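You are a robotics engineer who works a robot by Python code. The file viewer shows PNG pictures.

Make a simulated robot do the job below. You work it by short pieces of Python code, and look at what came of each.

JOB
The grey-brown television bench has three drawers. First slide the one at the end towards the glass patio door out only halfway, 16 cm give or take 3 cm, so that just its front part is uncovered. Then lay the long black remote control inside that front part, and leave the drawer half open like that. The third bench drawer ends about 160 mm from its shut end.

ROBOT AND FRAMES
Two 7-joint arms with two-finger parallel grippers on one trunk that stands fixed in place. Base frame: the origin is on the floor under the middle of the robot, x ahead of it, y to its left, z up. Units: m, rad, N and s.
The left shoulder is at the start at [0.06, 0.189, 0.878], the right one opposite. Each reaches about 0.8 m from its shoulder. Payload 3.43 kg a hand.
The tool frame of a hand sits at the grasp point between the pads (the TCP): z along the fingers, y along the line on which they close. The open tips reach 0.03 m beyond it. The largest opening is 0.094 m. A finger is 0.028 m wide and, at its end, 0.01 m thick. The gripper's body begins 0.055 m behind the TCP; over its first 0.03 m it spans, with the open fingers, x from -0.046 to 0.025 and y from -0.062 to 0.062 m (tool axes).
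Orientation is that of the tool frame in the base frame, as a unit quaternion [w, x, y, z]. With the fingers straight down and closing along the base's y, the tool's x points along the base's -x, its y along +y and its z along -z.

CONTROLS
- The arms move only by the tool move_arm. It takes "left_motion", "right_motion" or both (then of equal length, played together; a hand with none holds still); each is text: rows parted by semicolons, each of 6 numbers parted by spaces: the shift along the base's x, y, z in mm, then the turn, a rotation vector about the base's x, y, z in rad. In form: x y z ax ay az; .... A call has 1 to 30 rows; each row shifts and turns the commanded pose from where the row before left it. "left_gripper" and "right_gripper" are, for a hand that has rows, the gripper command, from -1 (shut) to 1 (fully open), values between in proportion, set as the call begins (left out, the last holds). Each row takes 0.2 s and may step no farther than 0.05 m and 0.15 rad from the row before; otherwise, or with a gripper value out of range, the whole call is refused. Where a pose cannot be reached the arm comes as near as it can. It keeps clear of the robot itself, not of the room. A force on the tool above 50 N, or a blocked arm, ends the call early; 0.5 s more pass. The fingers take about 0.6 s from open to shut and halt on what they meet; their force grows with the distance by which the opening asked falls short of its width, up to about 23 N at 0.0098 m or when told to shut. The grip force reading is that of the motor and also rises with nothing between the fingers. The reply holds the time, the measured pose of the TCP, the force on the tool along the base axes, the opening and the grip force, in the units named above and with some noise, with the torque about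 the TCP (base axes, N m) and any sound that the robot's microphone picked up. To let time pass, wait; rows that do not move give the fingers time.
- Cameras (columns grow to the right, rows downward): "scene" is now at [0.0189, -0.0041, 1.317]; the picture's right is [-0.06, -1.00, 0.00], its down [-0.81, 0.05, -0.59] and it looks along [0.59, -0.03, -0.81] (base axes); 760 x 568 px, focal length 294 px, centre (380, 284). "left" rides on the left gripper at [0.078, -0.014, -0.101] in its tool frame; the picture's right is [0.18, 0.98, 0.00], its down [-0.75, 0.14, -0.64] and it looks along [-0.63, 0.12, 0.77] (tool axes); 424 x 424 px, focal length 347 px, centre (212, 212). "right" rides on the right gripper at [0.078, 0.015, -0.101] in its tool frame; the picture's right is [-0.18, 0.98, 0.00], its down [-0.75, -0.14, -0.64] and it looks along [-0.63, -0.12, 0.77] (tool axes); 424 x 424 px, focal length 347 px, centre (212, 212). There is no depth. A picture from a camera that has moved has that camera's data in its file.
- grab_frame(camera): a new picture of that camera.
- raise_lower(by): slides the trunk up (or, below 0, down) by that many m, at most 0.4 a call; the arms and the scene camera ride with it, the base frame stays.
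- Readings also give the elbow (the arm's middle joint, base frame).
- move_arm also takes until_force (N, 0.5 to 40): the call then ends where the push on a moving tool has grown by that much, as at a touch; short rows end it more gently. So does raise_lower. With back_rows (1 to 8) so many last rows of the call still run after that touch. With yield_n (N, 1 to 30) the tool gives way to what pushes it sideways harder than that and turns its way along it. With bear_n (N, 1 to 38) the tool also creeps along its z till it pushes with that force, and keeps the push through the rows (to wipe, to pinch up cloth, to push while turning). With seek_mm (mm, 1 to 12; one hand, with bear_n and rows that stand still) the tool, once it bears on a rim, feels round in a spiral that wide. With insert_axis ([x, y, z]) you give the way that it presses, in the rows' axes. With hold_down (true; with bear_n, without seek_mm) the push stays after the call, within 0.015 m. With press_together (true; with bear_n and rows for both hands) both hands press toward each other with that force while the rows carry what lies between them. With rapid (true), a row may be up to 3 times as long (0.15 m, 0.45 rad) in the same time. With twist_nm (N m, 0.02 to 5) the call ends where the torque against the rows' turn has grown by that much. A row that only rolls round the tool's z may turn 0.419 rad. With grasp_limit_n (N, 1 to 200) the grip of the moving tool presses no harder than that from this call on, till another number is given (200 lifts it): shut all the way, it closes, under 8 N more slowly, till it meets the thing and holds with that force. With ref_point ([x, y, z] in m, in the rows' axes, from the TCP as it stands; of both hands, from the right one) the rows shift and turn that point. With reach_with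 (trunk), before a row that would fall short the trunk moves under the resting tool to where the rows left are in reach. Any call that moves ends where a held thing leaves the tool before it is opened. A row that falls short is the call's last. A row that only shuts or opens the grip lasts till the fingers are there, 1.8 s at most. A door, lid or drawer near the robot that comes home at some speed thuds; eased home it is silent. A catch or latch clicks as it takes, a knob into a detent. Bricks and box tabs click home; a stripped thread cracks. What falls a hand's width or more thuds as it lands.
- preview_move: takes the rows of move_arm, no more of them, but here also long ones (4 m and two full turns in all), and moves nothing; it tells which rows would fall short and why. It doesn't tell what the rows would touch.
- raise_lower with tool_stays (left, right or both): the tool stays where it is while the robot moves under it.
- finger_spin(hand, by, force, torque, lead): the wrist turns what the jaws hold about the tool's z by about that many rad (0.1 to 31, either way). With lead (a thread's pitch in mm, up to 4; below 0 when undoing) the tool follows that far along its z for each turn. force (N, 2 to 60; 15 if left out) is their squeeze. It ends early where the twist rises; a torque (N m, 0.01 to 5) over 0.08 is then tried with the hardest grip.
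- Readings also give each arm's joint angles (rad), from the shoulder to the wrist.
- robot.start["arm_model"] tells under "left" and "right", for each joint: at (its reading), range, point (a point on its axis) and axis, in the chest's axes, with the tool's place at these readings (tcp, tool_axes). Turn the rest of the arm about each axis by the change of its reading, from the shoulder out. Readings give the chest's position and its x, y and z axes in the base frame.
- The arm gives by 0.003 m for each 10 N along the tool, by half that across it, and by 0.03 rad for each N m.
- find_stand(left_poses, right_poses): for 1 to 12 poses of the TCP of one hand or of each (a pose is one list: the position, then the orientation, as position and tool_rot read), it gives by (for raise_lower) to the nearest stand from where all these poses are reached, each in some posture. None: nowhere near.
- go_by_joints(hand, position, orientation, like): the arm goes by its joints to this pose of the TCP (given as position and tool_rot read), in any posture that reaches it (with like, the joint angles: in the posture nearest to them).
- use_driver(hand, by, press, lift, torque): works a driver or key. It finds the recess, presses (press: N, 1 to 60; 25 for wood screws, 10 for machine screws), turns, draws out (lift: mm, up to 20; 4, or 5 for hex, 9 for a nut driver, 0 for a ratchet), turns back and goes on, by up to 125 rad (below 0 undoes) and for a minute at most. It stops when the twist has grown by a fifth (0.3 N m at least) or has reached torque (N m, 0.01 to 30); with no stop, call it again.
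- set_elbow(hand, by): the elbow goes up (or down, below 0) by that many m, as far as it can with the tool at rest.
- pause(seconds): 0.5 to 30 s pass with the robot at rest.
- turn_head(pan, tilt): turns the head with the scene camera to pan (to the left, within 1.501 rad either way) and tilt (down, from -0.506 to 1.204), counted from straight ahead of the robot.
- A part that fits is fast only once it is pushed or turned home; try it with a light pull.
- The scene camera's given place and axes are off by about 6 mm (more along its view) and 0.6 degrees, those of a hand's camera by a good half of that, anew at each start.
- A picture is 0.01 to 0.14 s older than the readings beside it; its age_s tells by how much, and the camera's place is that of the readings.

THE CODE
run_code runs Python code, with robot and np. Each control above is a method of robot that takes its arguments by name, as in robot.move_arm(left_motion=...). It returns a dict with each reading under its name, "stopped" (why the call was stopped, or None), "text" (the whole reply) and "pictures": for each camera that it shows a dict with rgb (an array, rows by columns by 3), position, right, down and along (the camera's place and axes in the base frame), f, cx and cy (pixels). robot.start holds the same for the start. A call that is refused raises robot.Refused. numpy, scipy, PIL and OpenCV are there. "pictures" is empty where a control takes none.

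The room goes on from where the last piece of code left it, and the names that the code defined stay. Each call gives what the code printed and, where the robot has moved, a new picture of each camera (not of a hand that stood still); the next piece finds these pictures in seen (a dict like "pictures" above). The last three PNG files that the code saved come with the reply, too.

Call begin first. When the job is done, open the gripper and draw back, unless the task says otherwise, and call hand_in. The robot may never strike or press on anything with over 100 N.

Request:
begin()

```text
The code runs in /workdir/runs/start0.
t: 0.0
left_position: [0.4443, 0.2449, 0.7763]
left_tool_rot: [-0.001, 0.0, 1.0, 0.0]
left_ft_force: [-0.6, 0.0, -0.3]
left_ft_torque: [-0.01, 0.01, 0.02]
left_gripper_width: 0.094
left_gripper_force: 0.0
left_joint angles: [0.147, 0.291, 0.319, 1.705, 0.0, 0.824, -0.147]
left_elbow: [0.2239, 0.2139, 1.1408]
right_position: [0.463, -0.1358, 0.8099]
right_tool_rot: [-0.001, -0.001, 1.0, -0.001]
right_ft_force: [0.4, -0.4, -0.1]
right_ft_torque: [0.03, 0.02, 0.03]
right_gripper_width: 0.0941
right_gripper_force: 0.1
right_joint angles: [-0.131, 0.286, 0.312, 1.583, 0.0, 0.96, 0.131]
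right_elbow: [0.2225, -0.1682, 1.1436]
trunk travel left (down, up): [-0.45, 0.54]
chest position: [0.0011, 0.0012, 0.8772]
chest axes: [[1.0, 0.0, -0.0016], [0.0, 1.0, -0.0003], [0.0016, 0.0003, 1.0]]
head pan, tilt: [-0.058, 0.937]
at 0 s; pictures: scene, right, left
```

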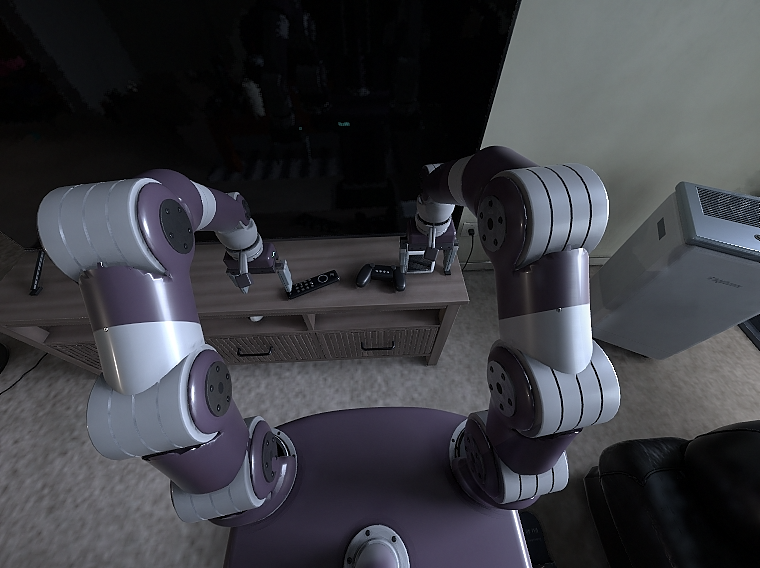

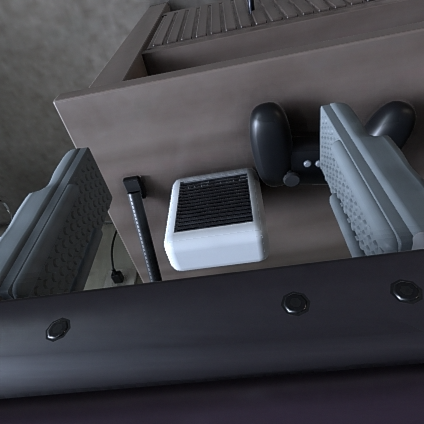

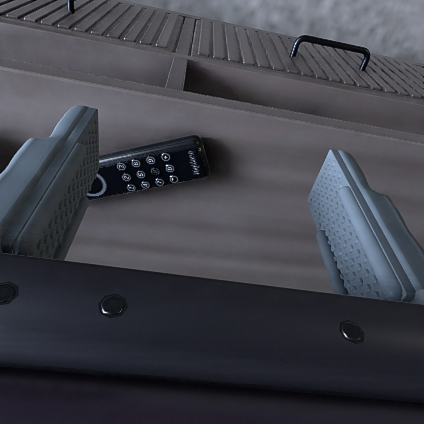

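```python
from PIL import Image
import cv2
def save(p,name,scale=1,gamma=1.0,crop=None):
    a=p['rgb'] if isinstance(p,dict) else p
    if crop: a=a[crop[1]:crop[3],crop[0]:crop[2]]
    a=(255*(a/255.)**gamma).astype(np.uint8)
    im=Image.fromarray(a)
    if scale!=1: im=im.resize((int(im.width*scale),int(im.height*scale)),Image.BICUBIC)
    im.save(name)
S0=robot.start['pictures']
print(robot.start.keys())
r=robot.turn_head(pan=-1.1,tilt=0.4)
pr=robot.grab_frame(camera='scene')['pictures']['scene']
save(pr,'r.png',1.4,0.7)
r=robot.turn_head(pan=1.1,tilt=0.4)
pl=robot.grab_frame(camera='scene')['pictures']['scene']
save(pl,'l.png',1.4,0.7)
r=robot.turn_head(pan=0,tilt=0.937)
save(S0['scene'],'s.png',3,0.7,(150,200,520,400))
print(r['text'])
```

```text
dict_keys(['stopped', 'text', 't', 'left_position', 'left_tool_rot', 'left_ft_force', 'left_ft_torque', 'left_gripper_width', 'left_gripper_force', 'left_joint angles', 'left_elbow', 'right_position', 'right_tool_rot', 'right_ft_force', 'right_ft_torque', 'right_gripper_width', 'right_gripper_force', 'right_joint angles', 'right_elbow', 'trunk travel left (down, up)', 'chest position', 'chest axes', 'head pan, tilt', 'pictures', 'arm_model'])
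t: 5.9
left_position: [0.4441, 0.2452, 0.7764]
left_tool_rot: [-0.001, 0.0, 1.0, 0.0]
left_ft_force: [-0.3, 0.2, 0.3]
left_ft_torque: [0.0, 0.03, -0.01]
left_gripper_width: 0.094
left_gripper_force: 0.0
left_joint angles: [0.148, 0.291, 0.319, 1.705, 0.0, 0.826, -0.148]
left_elbow: [0.2239, 0.2139, 1.1408]
right_position: [0.4628, -0.1355, 0.8101]
right_tool_rot: [-0.001, -0.001, 1.0, -0.001]
right_ft_force: [-0.9, 0.1, 0.0]
right_ft_torque: [-0.02, 0.0, 0.02]
right_gripper_width: 0.0941
right_gripper_force: 0.1
right_joint angles: [-0.131, 0.286, 0.311, 1.583, 0.0, 0.962, 0.131]
right_elbow: [0.2225, -0.1682, 1.1436]
trunk travel left (down, up): [-0.45, 0.54]
chest position: [0.0011, 0.0012, 0.8772]
chest axes: [[1.0, 0.0, -0.0016], [0.0, 1.0, -0.0003], [0.0016, 0.0003, 1.0]]
head pan, tilt: [0.0, 0.937]
at 6 s; pictures: scene, r.png, l.png, s.png
```

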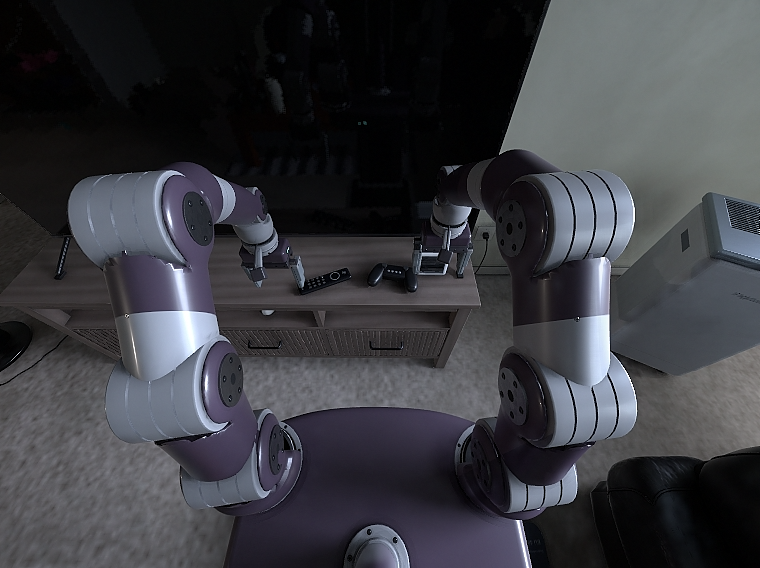

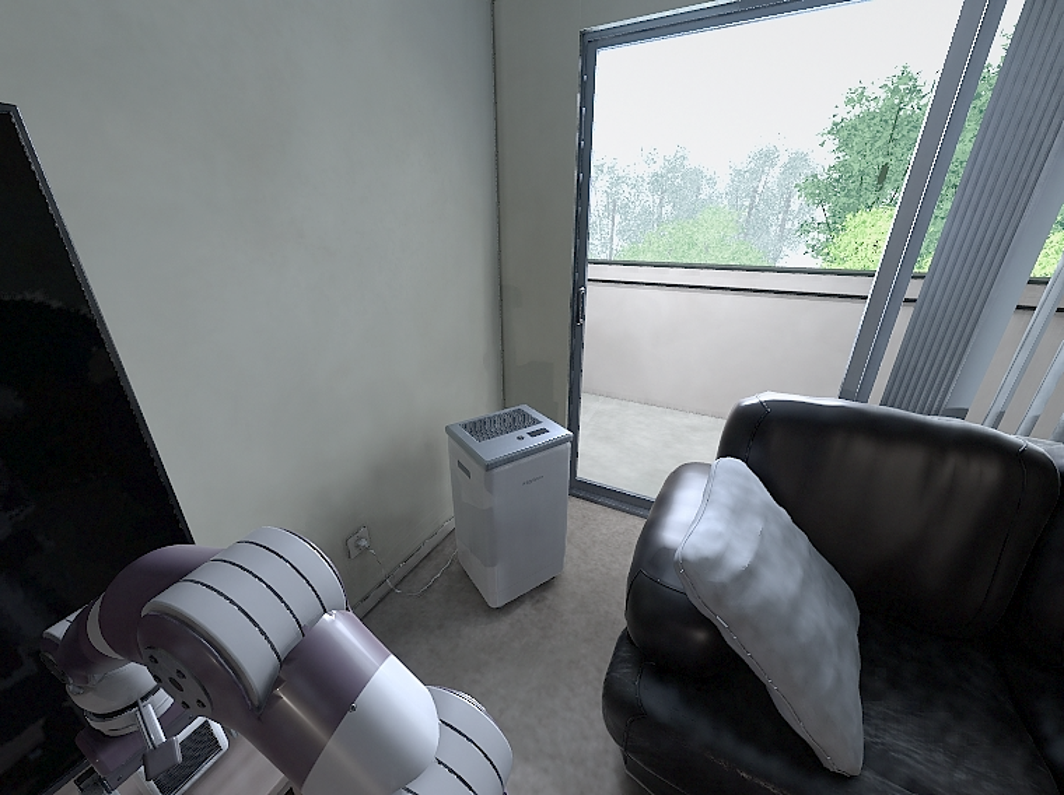

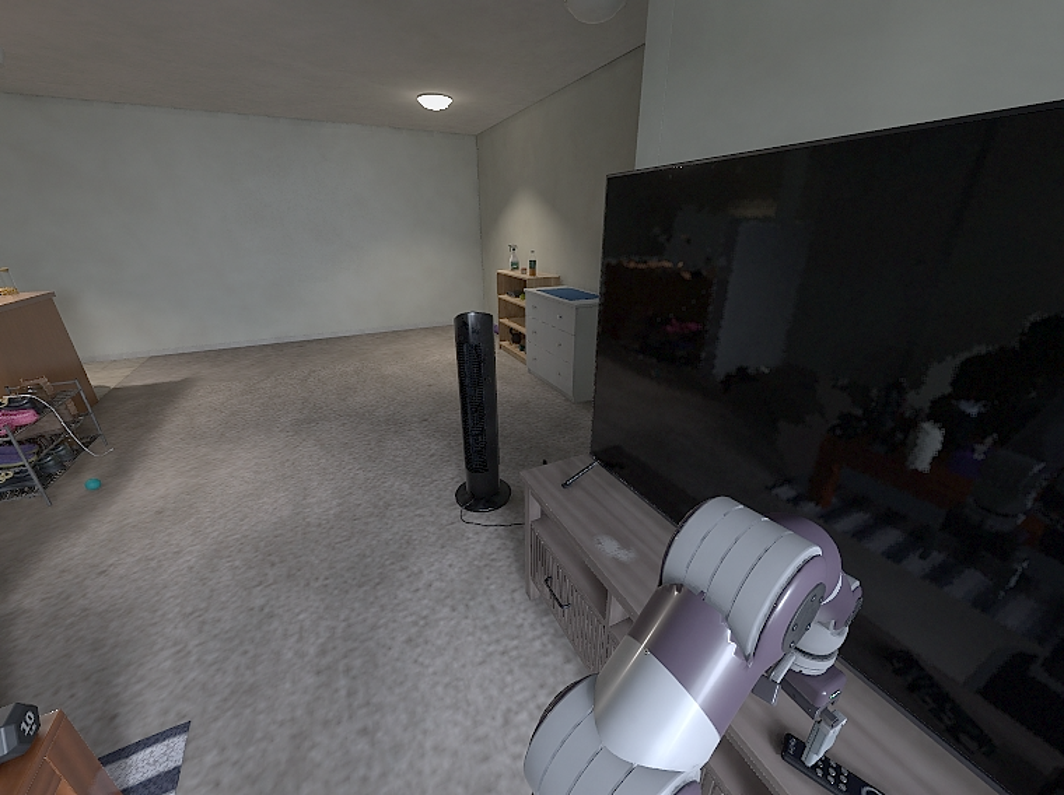

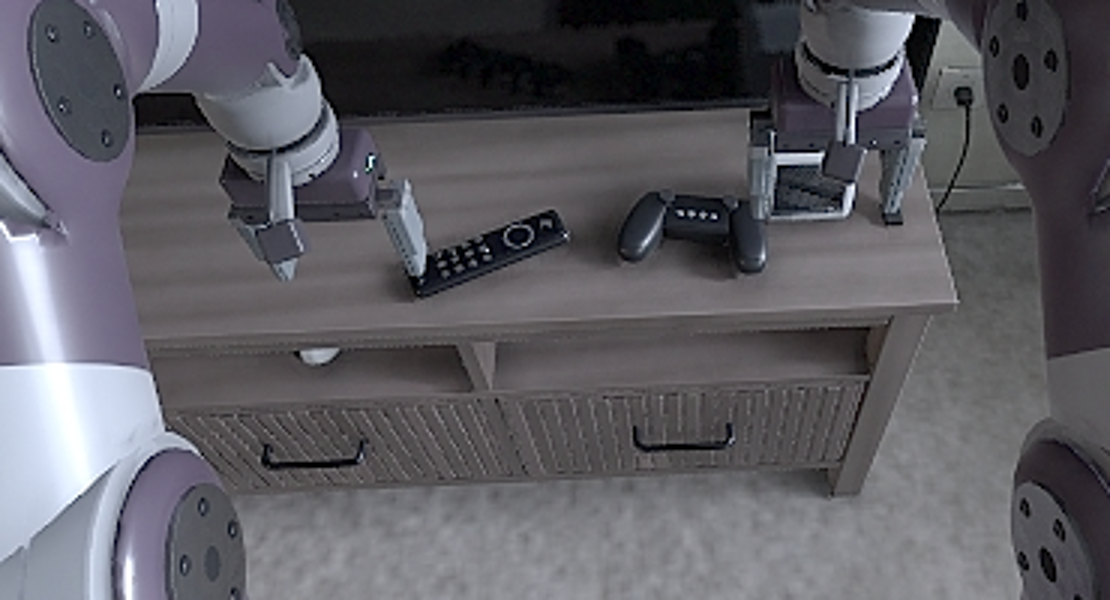

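```python
def ray(p,u,v):
    d=np.array(p['along'])+np.array(p['right'])*(u-p['cx'])/p['f']+np.array(p['down'])*(v-p['cy'])/p['f']
    return np.array(p['position'],float),d/np.linalg.norm(d)
def tri(*obs):
    A=np.zeros((3,3));b=np.zeros(3);R=[ray(*o) for o in obs]
    for o,d in R:
        M=np.eye(3)-np.outer(d,d);A+=M;b+=M@o
    x=np.linalg.solve(A,b)
    return x.round(4),[round(float(np.linalg.norm(np.cross(x-o,d))),4) for o,d in R]
def hit(p,u,v,val,ax=2):
    o,d=ray(p,u,v);return (o+d*(val-o[ax])/d[ax]).round(4)
def proj(p,X):
    w=np.array(X)-np.array(p['position']);z=w@np.array(p['along'])
    return np.array([p['cx']+p['f']*(w@np.array(p['right']))/z,p['cy']+p['f']*(w@np.array(p['down']))/z]).round(1)
sc=S0['scene'];L=S0['left'];Rr=S0['right']
def s(u,v): return (sc,150+u/3,200+v/3)
print('corner',tri(s(957,301),(Rr,54,101)))
print('remote left end near',tri(s(420,293),(L,201,136)))
print('mid handle base L',tri(s(266,448),(L,365,68)),tri(s(364,443),(L,294,54)))
print('divider',tri(s(492,391),(L,177,58)))
for k in S0: print(k,{a:np.round(b,3) for a,b in S0[k].items() if a!='rgb'})
save(L,'l.png',2.2,0.7);save(Rr,'r.png',2.2,0.7)
print(robot.start['arm_model'])
```

```text
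corner (array([ 0.4963, -0.3077,  0.5592]), [0.0016, 0.0016])
remote left end near (array([0.5438, 0.2503, 0.5441]), [0.0035, 0.0035])
mid handle base L (array([0.502 , 0.5041, 0.2871]), [0.0071, 0.0071]) (array([0.5116, 0.3917, 0.2593]), [0.0062, 0.0062])
divider (array([0.5255, 0.2078, 0.3555]), [0.0026, 0.0026])
scene {'position': array([ 0.019, -0.004,  1.317]), 'right': array([-0.058, -0.998,  0.   ]), 'down': array([-0.805,  0.047, -0.591]), 'along': array([ 0.59 , -0.035, -0.807]), 'f': np.float64(293.8), 'cx': np.float64(380.0), 'cy': np.float64(284.0), 'age_s': np.float64(0.046)}
right {'position': array([ 0.386, -0.121,  0.911]), 'right': array([ 0.185,  0.983, -0.   ]), 'down': array([ 0.753, -0.141,  0.643]), 'along': array([ 0.631, -0.119, -0.766]), 'f': np.float64(347.1), 'cx': np.float64(212.0), 'cy': np.float64(212.0), 'age_s': np.float64(0.047)}
left {'position': array([0.368, 0.232, 0.877]), 'right': array([-0.184,  0.983, -0.001]), 'down': array([0.755, 0.142, 0.64 ]), 'along': array([ 0.63 ,  0.117, -0.768]), 'f': np.float64(347.1), 'cx': np.float64(212.0), 'cy': np.float64(212.0), 'age_s': np.float64(0.039)}
{'left': {'at': [0.14748, 0.2906, 0.31992, 1.70588, 0.0, 0.82467, -0.14731], 'range': [[-2.25147, 2.25147], [-0.31416, 2.70526], [-0.45379, 1.65806], [0.03491, 2.56563], [-2.86234, 2.86234], [-2.00713, 0.95993], [-3.00197, 3.00197]], 'point': [[0.0587, 0.1886, -0.0994], [0.0586, 0.1886, 0.0006], [0.1033, 0.1952, 0.1527], [0.2213, 0.2127, 0.2631], [0.3075, 0.2255, 0.2301], [0.4414, 0.2454, 0.1055], [0.4415, 0.2454, 0.0355]], 'axis': [[-0.0016, -0.0003, 1.0], [-0.1469, 0.9892, 0.0], [-0.1469, 0.9892, 0.0], [-0.1469, 0.9892, 0.0], [-0.7279, -0.1081, 0.6771], [-0.1469, 0.9892, 0.0], [-0.0023, -0.0004, 1.0]], 'slides': [False, False, False, False, False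, False, False], 'tcp': [0.4418, 0.2455, -0.0995], 'tool_axes': [[-1.0, 0.0, -0.0023], [0.0, 1.0, 0.0004], [0.0023, 0.0004, -1.0]]}, 'right': {'at': [-0.13038, 0.28641, 0.31172, 1.58371, -0.00017, 0.95923, 0.13055], 'range': [[-2.25147, 2.25147], [-0.31416, 2.70526], [-0.45379, 1.65806], [0.03491, 2.56563], [-2.86234, 2.86234], [-2.00713, 0.95993], [-3.00197, 3.00197]], 'point': [[0.0587, -0.1891, -0.0996], [0.0586, -0.1891, 0.0004], [0.1028, -0.1833, 0.1528], [0.2196, -0.168, 0.2647], [0.3097, -0.1562, 0.2436], [0.4592, -0.1366, 0.1383], [0.4594, -0.1365, 0.0683]], 'axis': [[0.0016, 0.0003, -1.0], [-0.13, 0.9915, 0.0001], [-0.13, 0.9915, 0.0001], [-0.13, 0.9915, 0.0001], [0.8131, 0.1066, -0.5723], [-0.1301, 0.9915, -0.0001], [0.0022, 0.0002, -1.0]], 'slides': [False, False, False, False, False, False, False], 'tcp': [0.4597, -0.1365, -0.0667], 'tool_axes': [[-1.0, 0.0001, -0.0022], [0.0001, 1.0, 0.0002], [0.0022, 0.0002, -1.0]]}}
at 6 s; pictures: l.png, r.png
```

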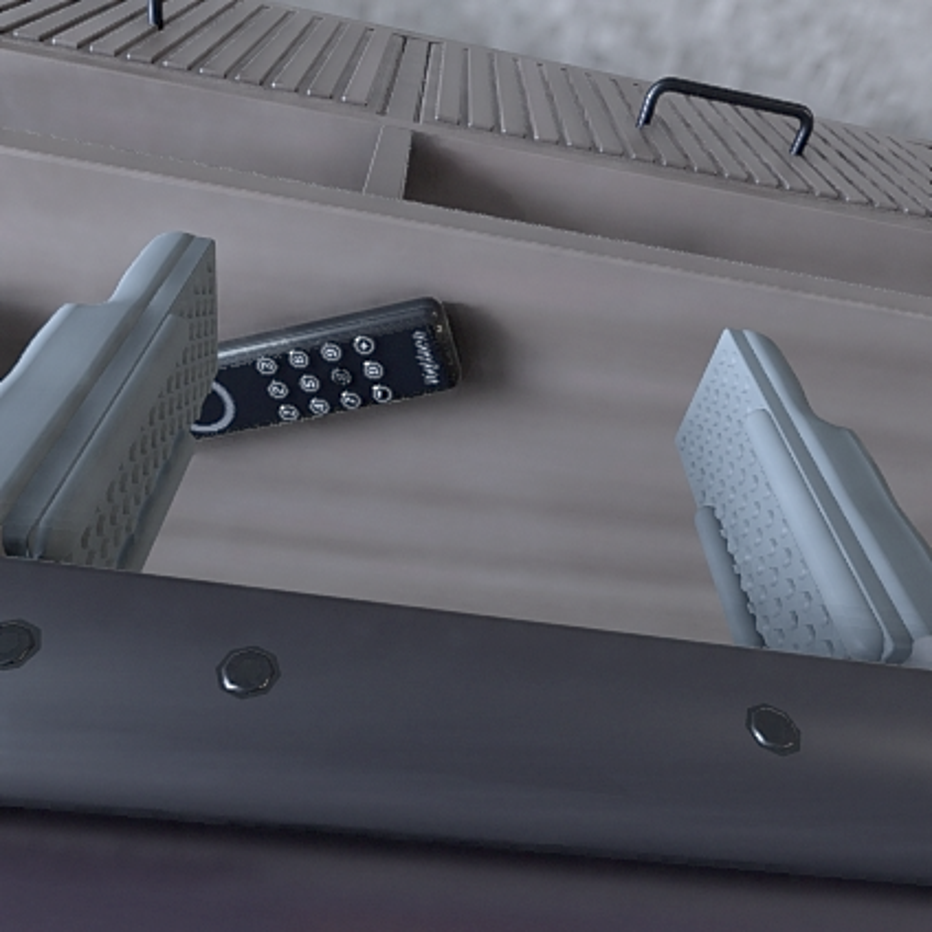

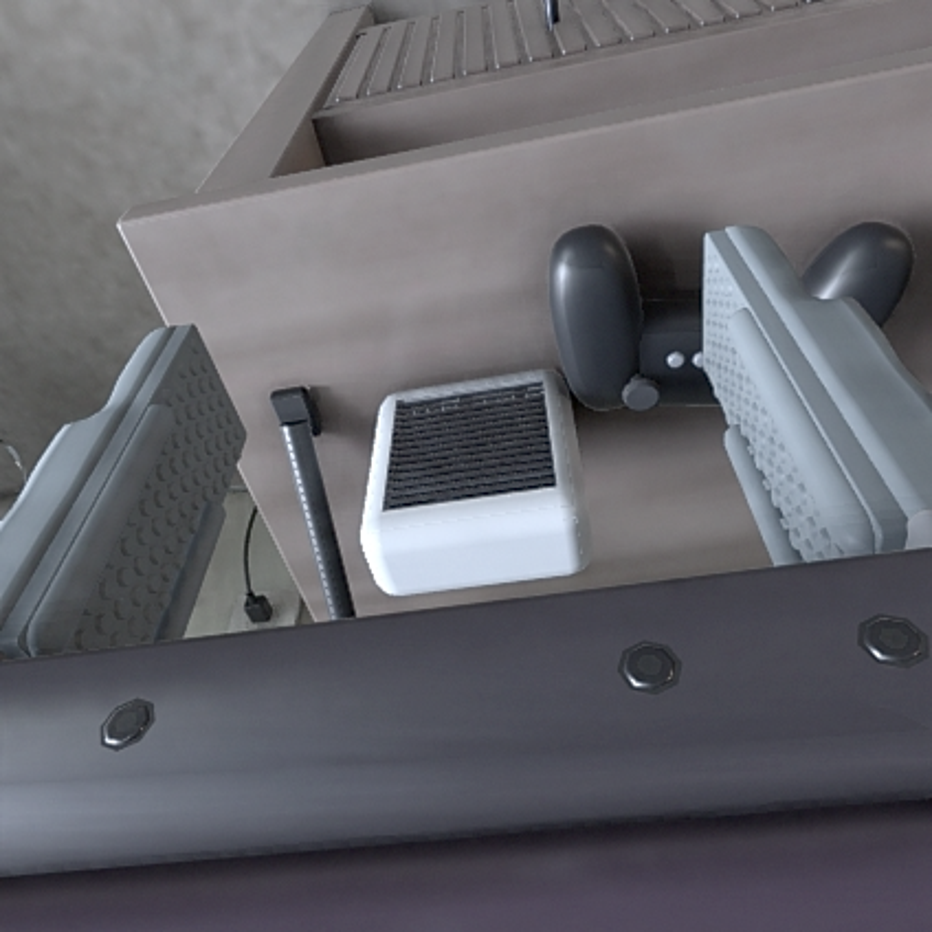

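```python
from scipy.spatial.transform import Rotation as Rot
ST={}
def upd(r):
    ST.update({k:v for k,v in r.items() if k not in('pictures','text')}); return r
upd(r)
def q2R(q): return Rot.from_quat([q[1],q[2],q[3],q[0]])
def R2q(R):
    q=R.as_quat(); return [float(q[3]),float(q[0]),float(q[1]),float(q[2])]
def pose(h): return np.array(ST[h+'_position'],float),q2R(ST[h+'_tool_rot'])
def frame(z,y):
    z=np.array(z,float);z/=np.linalg.norm(z);y=np.array(y,float);y-=z*(y@z);y/=np.linalg.norm(y)
    return Rot.from_matrix(np.c_[np.cross(y,z),y,z])
DOWN=frame([0,0,-1],[0,1,0])
def rows(h,p=None,R=None,step=0.03,rs=0.1,n=None,start=None):
    p0,R0=start or pose(h)
    dp=(np.array(p)-p0) if p is not None else np.zeros(3)
    dr=(R*R0.inv()).as_rotvec() if R is not None else np.zeros(3)
    n=n or max(1,int(np.ceil(max(np.linalg.norm(dp)/step,np.linalg.norm(dr)/rs))))
    return ['%.3f %.3f %.3f %.5f %.5f %.5f'%(*(dp*1000/n),*(dr/n))]*n
def show(r,hs=('left','right')):
    print('t',r.get('t'),'stopped:',r['stopped'],'chest z',r.get('chest position',[0,0,0])[2])
    for h in hs:
        print(h,r[h+'_position'],r[h+'_tool_rot'],'F',r[h+'_ft_force'],'T',r[h+'_ft_torque'],'w',r[h+'_gripper_width'],r[h+'_gripper_force'],'\n   q',r[h+'_joint angles'],'elbow',r[h+'_elbow'])
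    for l in r['text'].split('\n'):
        if any(w in l.lower() for w in('sound','short','thud','click','heard')): print('  !!',l)
def move(h,p=None,R=None,g=None,step=0.03,rs=0.1,**kw):
    rw=rows(h,p,R,step,rs)
    while rw:
        a={h+'_motion':';'.join(rw[:30])};rw=rw[30:]
        if g is not None:a[h+'_gripper']=g
        r=upd(robot.move_arm(**a,**kw))
        if r['stopped']:break
    show(r,(h,));return r
def prev(h,p=None,R=None):
    r=robot.preview_move(**{h+'_motion':';'.join(rows(h,p,R,0.04,0.13))});print(r['text']);return r
def pic(c): return robot.grab_frame(camera=c)['pictures'][c]
prev('right',[0.36,-0.12,0.72],Rot.from_rotvec([0,0.35,0])*DOWN)
prev('left',[0.40,0.32,0.75],Rot.from_rotvec([0,0,-1.57])*DOWN)
```

```text
every row is in reach
every row is in reach
at 6 s; pictures: scene
```

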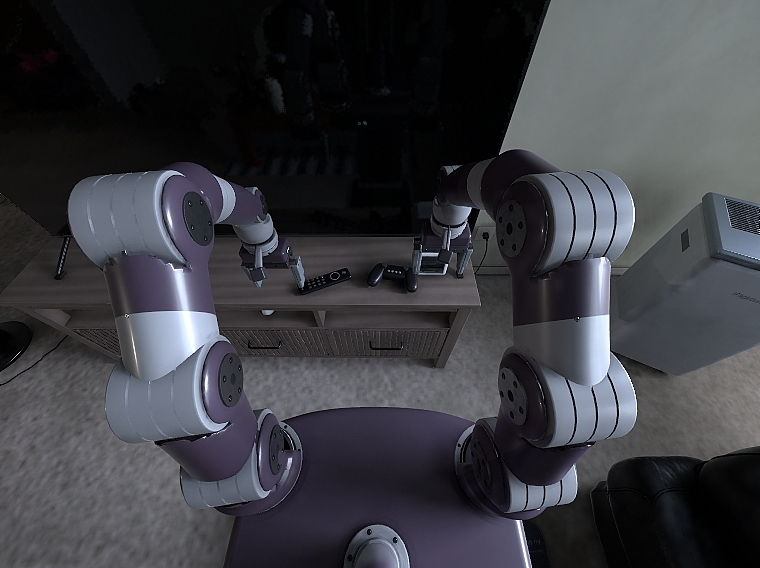

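```python
r=move('right',[0.34,-0.10,0.68],Rot.from_rotvec([0,0.2,0])*DOWN)
r=move('left',[0.33,0.36,0.72],Rot.from_rotvec([0,0,-1.75])*Rot.from_rotvec([0,0.2,0])*DOWN)
R1=pic('right');L1=pic('left');C1=pic('scene')
save(R1,'r.png',2.2,0.7);save(L1,'l.png',2.2,0.7)
```

```text
t 8.3 stopped: None chest z 0.8772
right [0.3396, -0.0986, 0.6791] [-0.098, -0.001, 0.995, 0.0] F [-0.1, 0.2, 0.1] T [0.0, -0.02, -0.04] w 0.0941 0.1 
   q [-0.269, 0.276, 0.562, 1.868, 0.093, 0.627, 0.188] elbow [0.2379, -0.1367, 1.1117]
t 13.0 stopped: None chest z 0.8772
left [0.329, 0.3614, 0.7214] [-0.066, 0.764, 0.638, 0.076] F [0.4, 0.3, -1.0] T [-0.02, -0.02, -0.03] w 0.094 0.0 
   q [0.463, 0.129, 0.468, 2.068, -0.438, 0.393, -1.815] elbow [0.1803, 0.2525, 1.1484]
at 13 s; pictures: scene, right, left, r.png, l.png
```

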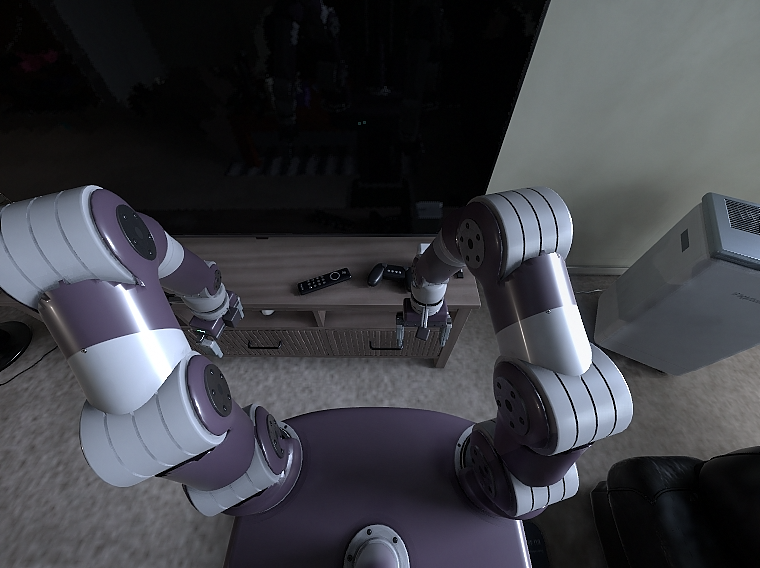

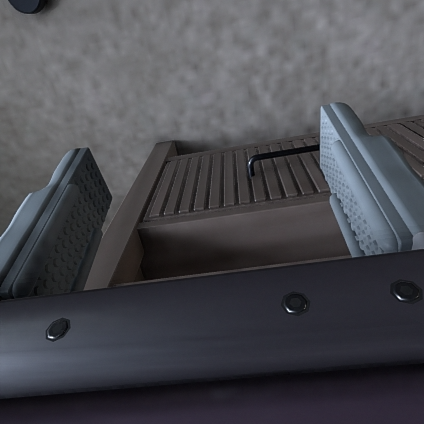

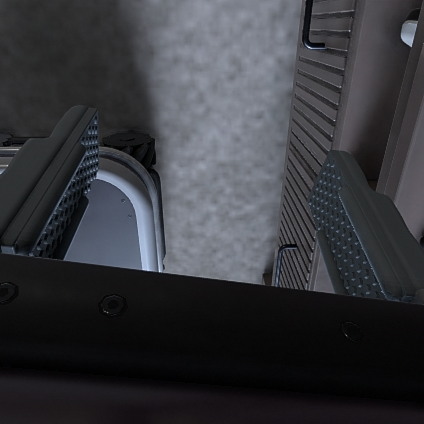

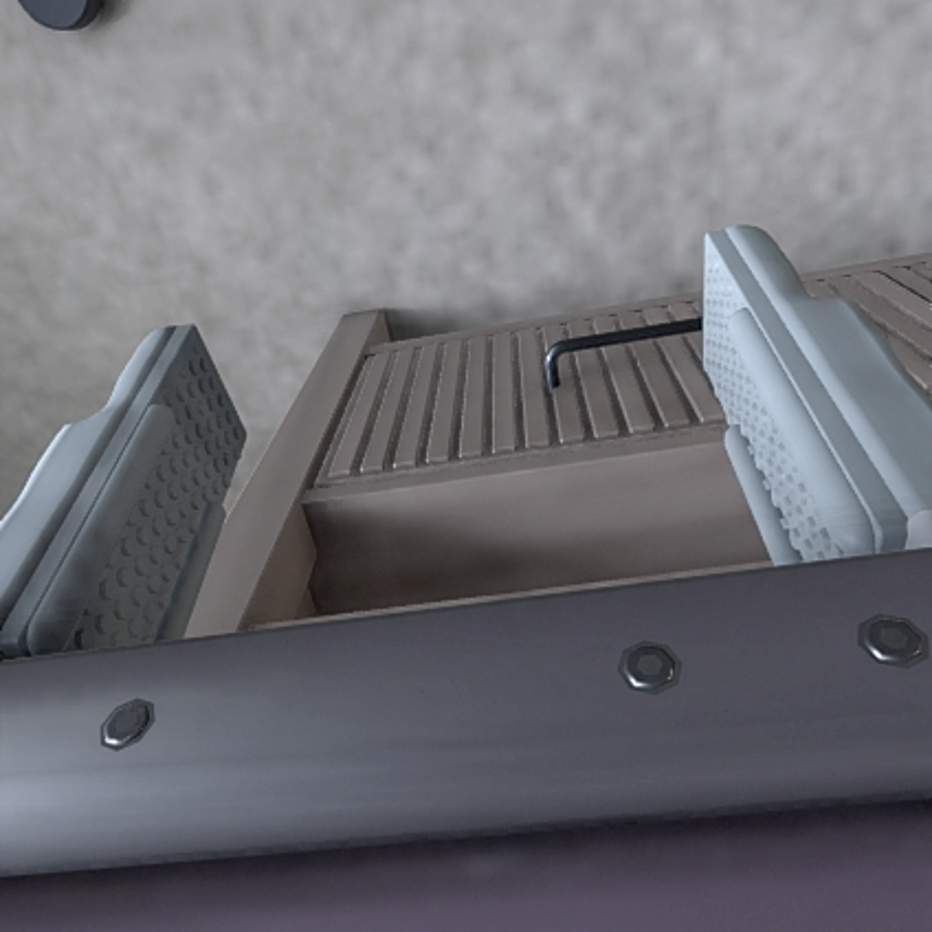

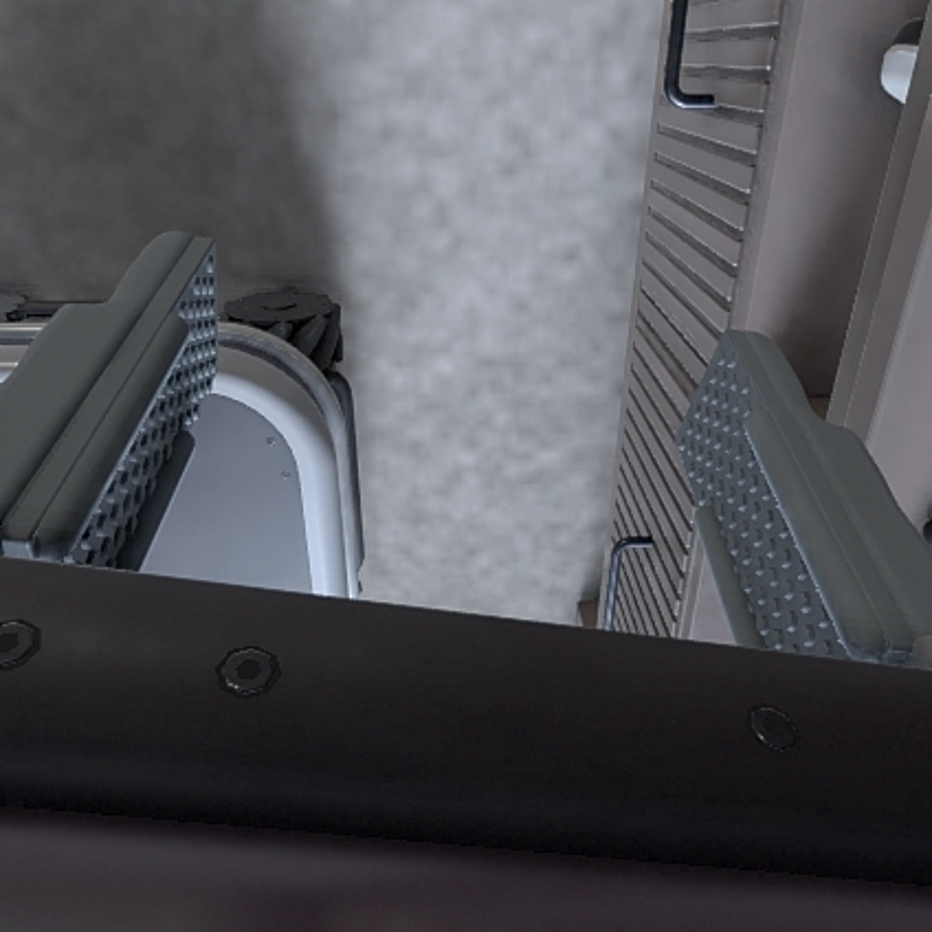

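```python
k=2.2
def K(p,u,v): return (p,(u+.5)/k-.5,(v+.5)/k-.5)
print('R handle right base',tri(K(R1,555,386),K(Rr,553,25),s(731,425)))
print('R handle left base',tri(K(L1,653,543),K(L,156,25),s(636,428)))
print('mid handle right base',tri(K(L1,716,102),K(L,643,124),s(364,443)))
print('mid handle right corner',tri(K(L1,675,98),K(L,661,84)))
for z in (0,0.1,0.2,0.3): print(z,hit(*K(L1,355,560),z),hit(*K(L1,340,340),z))
print('drawer top right corner',tri(K(R1,305,490),K(Rr,315,112),s(868,378)))
print('leg foot', hit(*K(R1,345,315),0), hit(*K(R1,385,310),0))
print('drawer bottom right',hit(*K(R1,367,355),0.515,0))
save(C1,'s.png',5,0.7,(270,240,490,380))
for pit in (20,35,45,60,75):
    a=np.radians(pit)
    for sg in (1,-1):
        Rg=frame([np.cos(a),0,-np.sin(a)],[sg*np.sin(a),0,sg*np.cos(a)])
        ps=[[x,-0.03,0.27]+R2q(Rg) for x in (0.49,0.41,0.32)]+[[0.32-0.06*np.cos(a),-0.03,0.27+0.06*np.sin(a)]+R2q(Rg)]
        print(pit,sg,robot.find_stand(right_poses=ps)['text'],'|',robot.find_stand(left_poses=ps)['text'])
```

```text
R handle right base (array([ 0.505 , -0.0811,  0.277 ]), [0.003, 0.0021, 0.0047])
R handle left base (array([0.5088, 0.0367, 0.2768]), [0.003, 0.0024, 0.0027])
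mid handle right base (array([0.5134, 0.3888, 0.2634]), [0.0027, 0.0054, 0.0044])
mid handle right corner (array([0.479 , 0.3911, 0.2905]), [0.0009, 0.0009])
0 [ 0.2057 -0.1759  0.    ] [0.2098 0.1292 0.    ]
0.1 [ 0.2203 -0.1047  0.1   ] [0.224  0.1638 0.1   ]
0.2 [ 0.235  -0.0335  0.2   ] [0.2381 0.1985 0.2   ]
0.3 [0.2496 0.0376 0.3   ] [0.2523 0.2331 0.3   ]
drawer top right corner (array([ 0.5097, -0.2471,  0.3727]), [0.0002, 0.0006, 0.0004])
leg foot [ 0.505  -0.2863  0.    ] [ 0.5069 -0.2424  0.    ]
drawer bottom right [ 0.515  -0.2471  0.1125]
20 1 by: None | by: None
20 -1 by: None | by: None
35 1 by: None | by: None
35 -1 by: None | by: None
45 1 by: None | by: None
45 -1 by: None | by: None
60 1 by: -0.1 | by: None
60 -1 by: -0.1 | by: None
75 1 by: -0.2 | by: None
75 -1 by: -0.2 | by: None
at 13 s; pictures: scene, s.png
```

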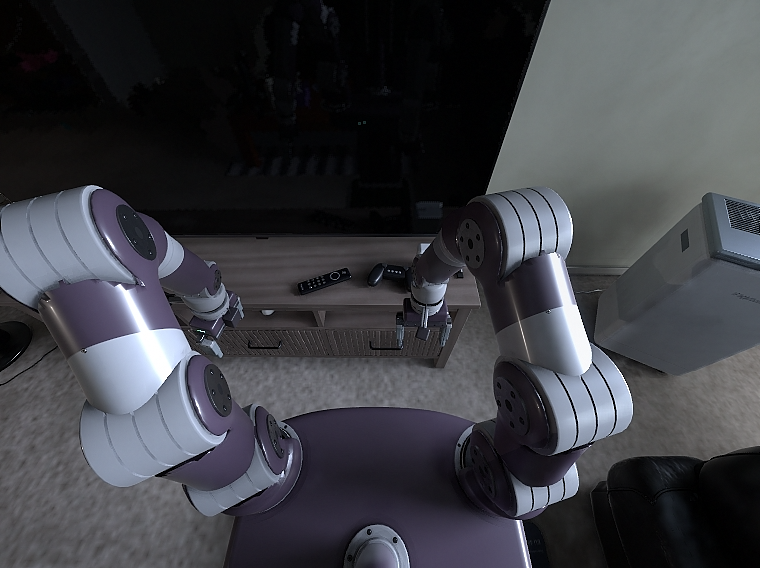

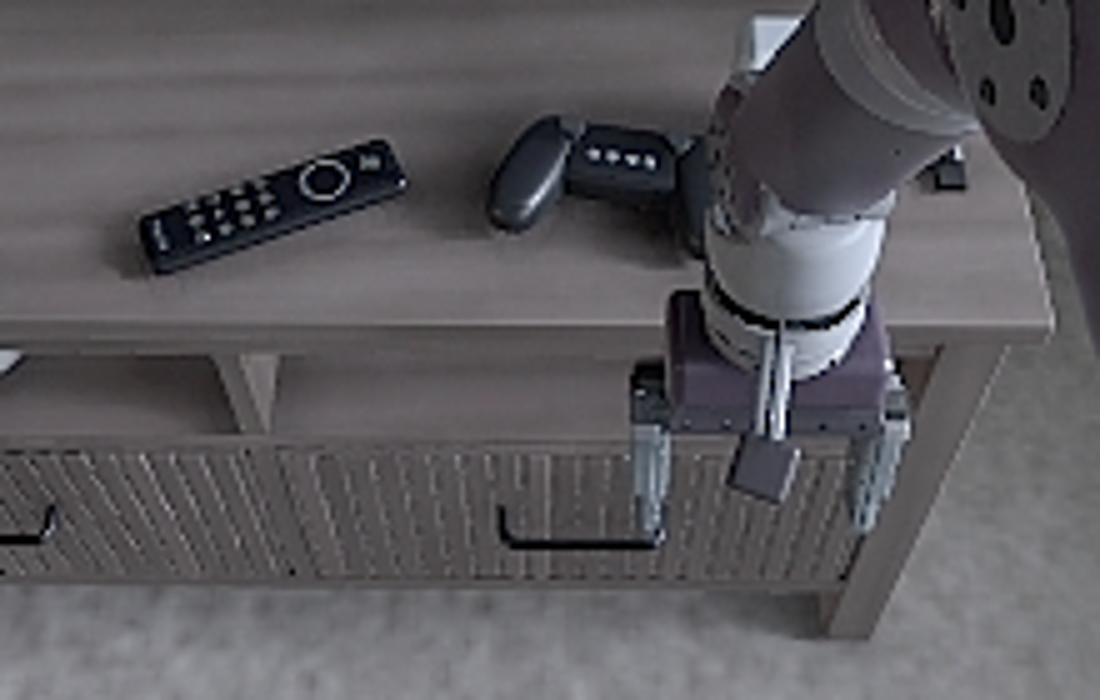

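```python
AM=robot.start['arm_model']
def fk(h,q,chest=None):
    m=AM[h];pts=[np.array(p,float) for p in m['point']]+[np.array(m['tcp'],float)];ax=[np.array(a,float) for a in m['axis']]
    T=np.array(m['tool_axes'],float).T
    for i in range(7):
        Ri=Rot.from_rotvec(ax[i]/np.linalg.norm(ax[i])*(q[i]-m['at'][i]))
        for j in range(i+1,8): pts[j]=pts[i]+Ri.apply(pts[j]-pts[i])
        for j in range(i+1,7): ax[j]=Ri.apply(ax[j])
        T=Ri.as_matrix()@T
    c=np.array(chest if chest is not None else ST['chest position']);A=np.array(ST['chest axes']).T
    return np.array([c+A@p for p in pts]),A@T
print(fk('right',ST['right_joint angles'])[0].round(3),ST['right_position'])
def HG(pit,sg):
    a=np.radians(pit);return frame([np.cos(a),0,-np.sin(a)],[sg*np.sin(a),0,sg*np.cos(a)])
for pit in (45,50,55,60,65):
    a=np.radians(pit);Rg=HG(pit,-1)
    print(pit,[robot.find_stand(right_poses=[[x,-0.025,z]+R2q(Rg)])['text'] for x,z in ((0.47,0.29),(0.40,0.29),(0.30,0.29),(0.28,0.33),(0.40,0.40))])
for sg in(1,-1):
    for h in('left','right'):
        Rg=frame([0,0,-1],[sg,0,0])
        print(h,sg,[robot.find_stand(**{h+'_poses':[[0.43,y,z]+R2q(Rg)]})['text'] for y,z in((0.05,0.14),(-0.03,0.14),(0.05,0.5),(0.18,0.56))])
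```

```text
[[ 0.059 -0.188  0.778]
 [ 0.059 -0.188  0.878]
 [ 0.101 -0.176  1.03 ]
 [ 0.237 -0.139  1.111]
 [ 0.303 -0.121  1.048]
 [ 0.378 -0.1    0.881]
 [ 0.365 -0.099  0.813]
 [ 0.339 -0.099  0.68 ]] [0.3394, -0.0983, 0.6792]
45 ['by: -0.1', 'by: -0.1', 'by: -0.4', 'by: -0.4', 'by: 0.0']
50 ['by: -0.1', 'by: -0.1', 'by: -0.4', 'by: -0.4', 'by: 0.0']
55 ['by: -0.1', 'by: -0.1', 'by: -0.1', 'by: -0.4', 'by: 0.0']
60 ['by: -0.1', 'by: -0.1', 'by: -0.1', 'by: -0.4', 'by: 0.0']
65 ['by: -0.1', 'by: -0.1', 'by: -0.1', 'by: -0.1', 'by: 0.0']
left 1 ['by: -0.3', 'by: -0.4', 'by: 0.0', 'by: 0.0']
right 1 ['by: -0.4', 'by: -0.3', 'by: 0.0', 'by: -0.1']
left -1 ['by: -0.3', 'by: -0.4', 'by: 0.0', 'by: 0.0']
right -1 ['by: -0.4', 'by: -0.3', 'by: 0.0', 'by: -0.1']
at 13 s; pictures: scene
```

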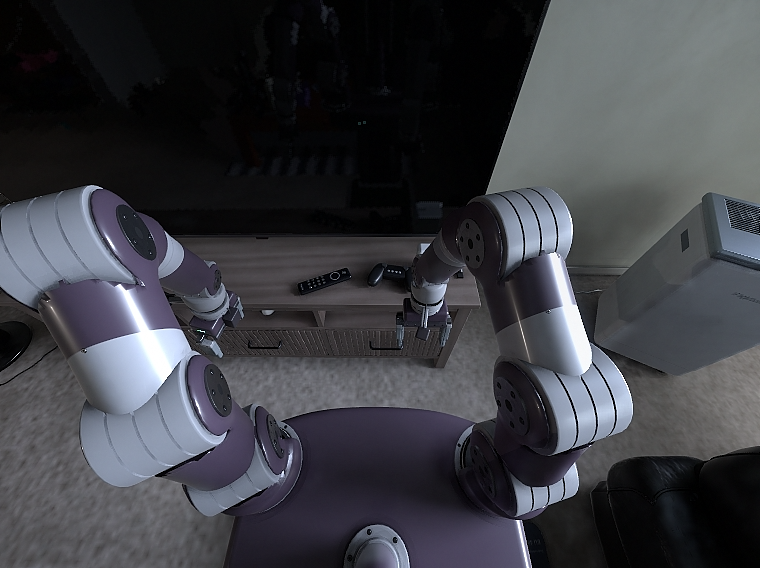

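```python
r=upd(robot.raise_lower(by=-0.12));show(r)
r=move('right',[0.39,-0.035,0.43],Rot.from_rotvec([0,0.15,0])*DOWN)
R2=pic('right');L2=pic('left')
save(R2,'r.png',2.2,0.7)
for sg in (1,-1): prev('right',[0.42,-0.025,0.38],HG(60,sg))
```

```text
t 15.1 stopped: None chest z 0.7594
left [0.33, 0.3601, 0.6014] [-0.066, 0.764, 0.638, 0.076] F [0.2, 0.1, 0.4] T [-0.03, 0.0, 0.01] w 0.094 0.1 
   q [0.463, 0.129, 0.473, 2.063, -0.438, 0.393, -1.815] elbow [0.1824, 0.2504, 1.0266]
right [0.339, -0.1007, 0.5615] [-0.098, -0.001, 0.995, 0.0] F [-0.1, -0.4, 0.1] T [-0.01, 0.05, 0.0] w 0.0941 0.0 
   q [-0.267, 0.274, 0.565, 1.866, 0.093, 0.627, 0.188] elbow [0.236, -0.1392, 0.9915]
t 16.9 stopped: None chest z 0.7594
right [0.3915, -0.033, 0.4289] [-0.077, 0.001, 0.997, -0.001] F [0.0, 0.1, -0.6] T [-0.01, 0.03, 0.04] w 0.0941 0.0 
   q [-0.405, 0.756, 0.585, 1.468, 0.131, 0.478, 0.284] elbow [0.3052, -0.082, 0.8775]
every row is in reach
every row is in reach
at 17 s; pictures: scene, right, left, r.png
```

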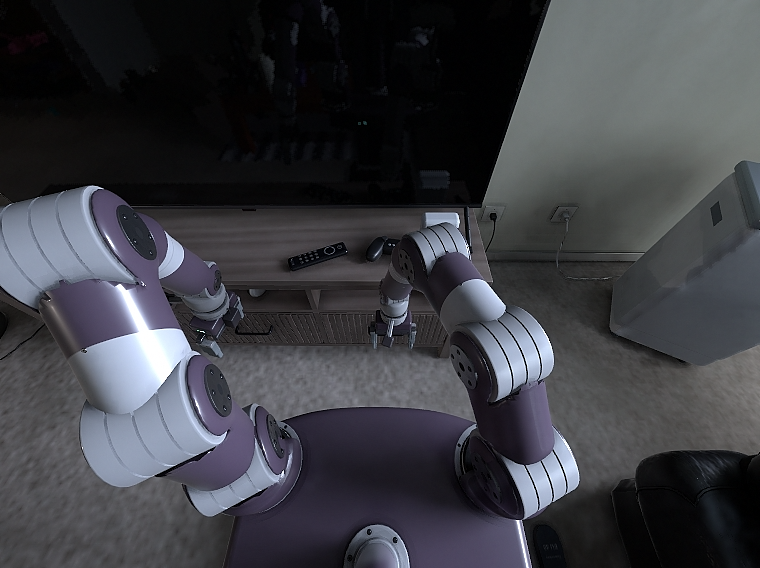

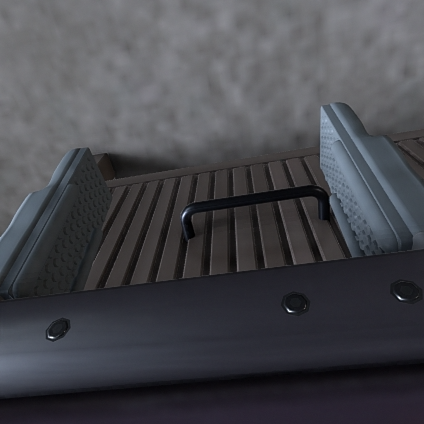

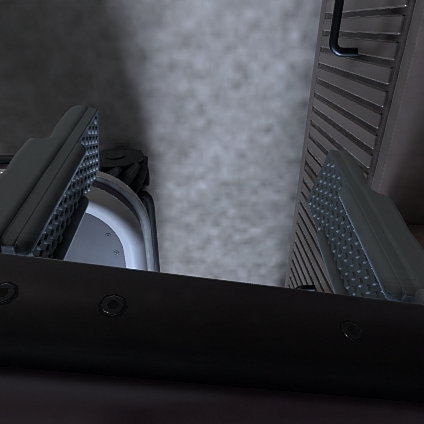

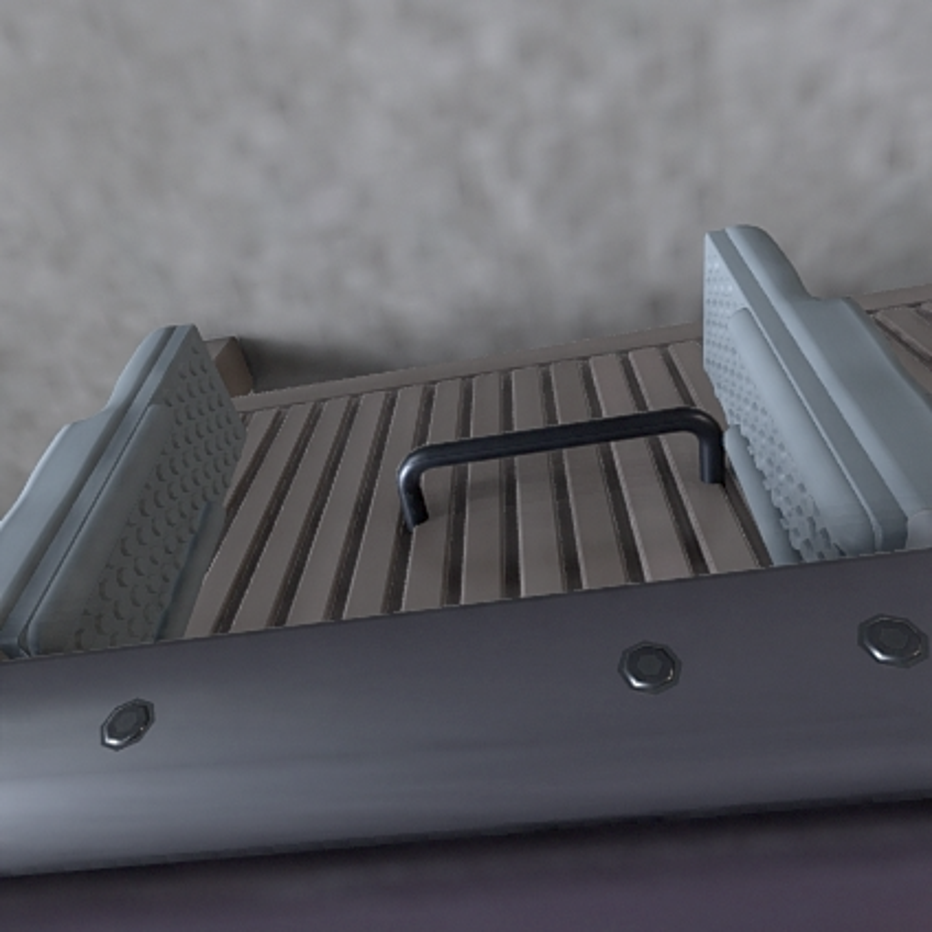

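```python
print(tri(K(R2,417,520),K(R1,555,386),K(Rr,553,25)))
print(tri(K(R2,712,480),K(L1,653,543),K(L,156,25)))
r=move('right',[0.42,-0.025,0.37],HG(60,-1))
R3=pic('right')
save(R3,'r.png',2.2,0.7)
print(fk('right',ST['right_joint angles'])[0].round(3))
```

```text
(array([ 0.5049, -0.0796,  0.2808]), [0.0011, 0.0019, 0.0011])
(array([0.5078, 0.0393, 0.2812]), [0.0022, 0.0024, 0.0012])
t 20.8 stopped: None chest z 0.7595
right [0.419, -0.0269, 0.3679] [0.182, -0.682, 0.684, -0.182] F [-0.7, -0.6, 0.0] T [0.01, -0.01, -0.01] w 0.0941 0.0 
   q [-0.564, 0.435, 1.667, 0.723, -2.016, 0.3, 0.969] elbow [0.2167, -0.0901, 0.795]
[[ 0.059 -0.189  0.66 ]
 [ 0.059 -0.189  0.76 ]
 [ 0.116 -0.153  0.904]
 [ 0.217 -0.089  0.794]
 [ 0.267 -0.057  0.722]
 [ 0.316 -0.027  0.548]
 [ 0.351 -0.027  0.487]
 [ 0.418 -0.027  0.37 ]]
at 21 s; pictures: scene, right, r.png
```

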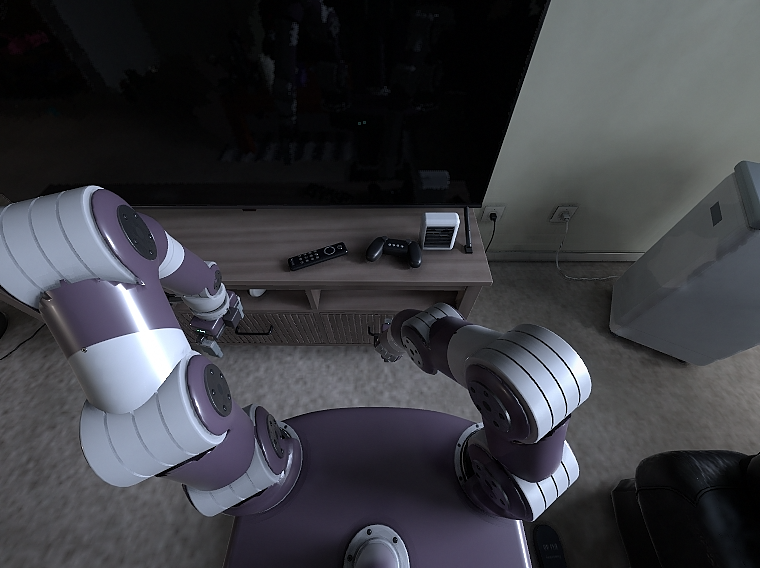

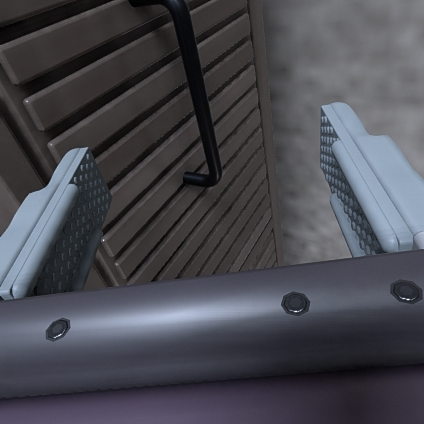

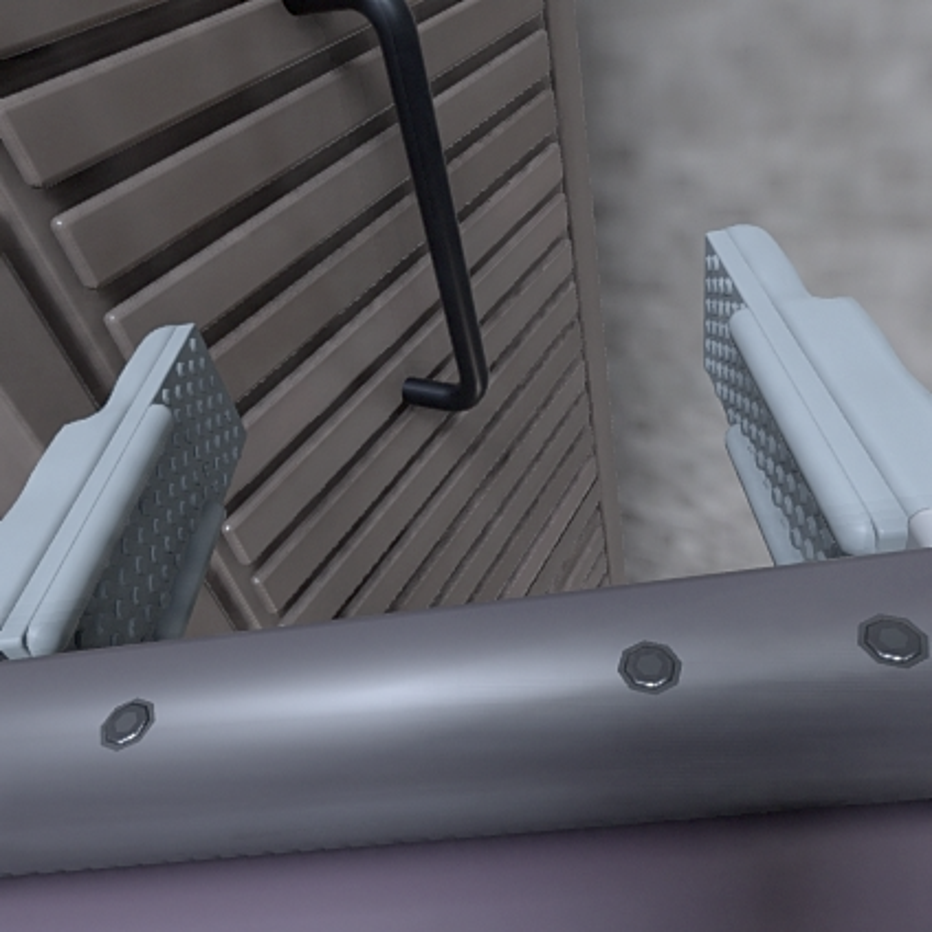

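```python
print('left base',tri(K(R3,405,391),K(R2,712,480)))
print('right base',tri(K(R3,287,-3),K(R2,417,520)))
def plane(p,a,b):
    o,d1=ray(*K(p,*a));_,d2=ray(*K(p,*b));n=np.cross(d1,d2);n/=np.linalg.norm(n);return n,n@o
P=[plane(R3,(399,40),(471,360)),plane(R2,(440,454),(680,420)),plane(R1,(570,345),(700,324))]
for y in(-0.07,-0.02,0.03):
    for PP in (P[:2],P):
        A=np.array([[n[0],n[2]] for n,c in PP]);b=np.array([c-n[1]*y for n,c in PP]);print(y,np.linalg.lstsq(A,b,rcond=None)[0].round(4),end=' ')
    print()
def pv(h,wps,R=None):
    st=pose(h);rw=[]
    for w in wps:
        RR=R or st[1]
        rw+=rows(h,w,RR,0.04,0.13,start=st);st=(np.array(w),RR)
    print(len(rw),robot.preview_move(**{h+'_motion':';'.join(rw)})['text'])
pv('right',[[0.47,-0.02,0.29],[0.305,-0.02,0.29],[0.285,-0.02,0.325],[0.285,-0.02,0.42]])
```

```text
left base (array([0.5056, 0.0384, 0.2839]), [0.0019, 0.0019])
right base (array([ 0.5021, -0.0801,  0.2886]), [0.0021, 0.0021])
-0.07 [0.459 0.31 ] -0.07 [0.4681 0.2965] 
-0.02 [0.462  0.3056] -0.02 [0.4684 0.296 ] 
0.03 [0.4649 0.3012] 0.03 [0.4687 0.2954] 
13 right hand would fall short: row 11, 12, 13 (row 11: the arm would meet the robot's body; short by 0.011 m and 0.0 rad; the last pose is in reach with the trunk moved by -0.1 m; with reach_with the robot looks for a place from which the rows are in reach)
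at 21 s; pictures: scene
```

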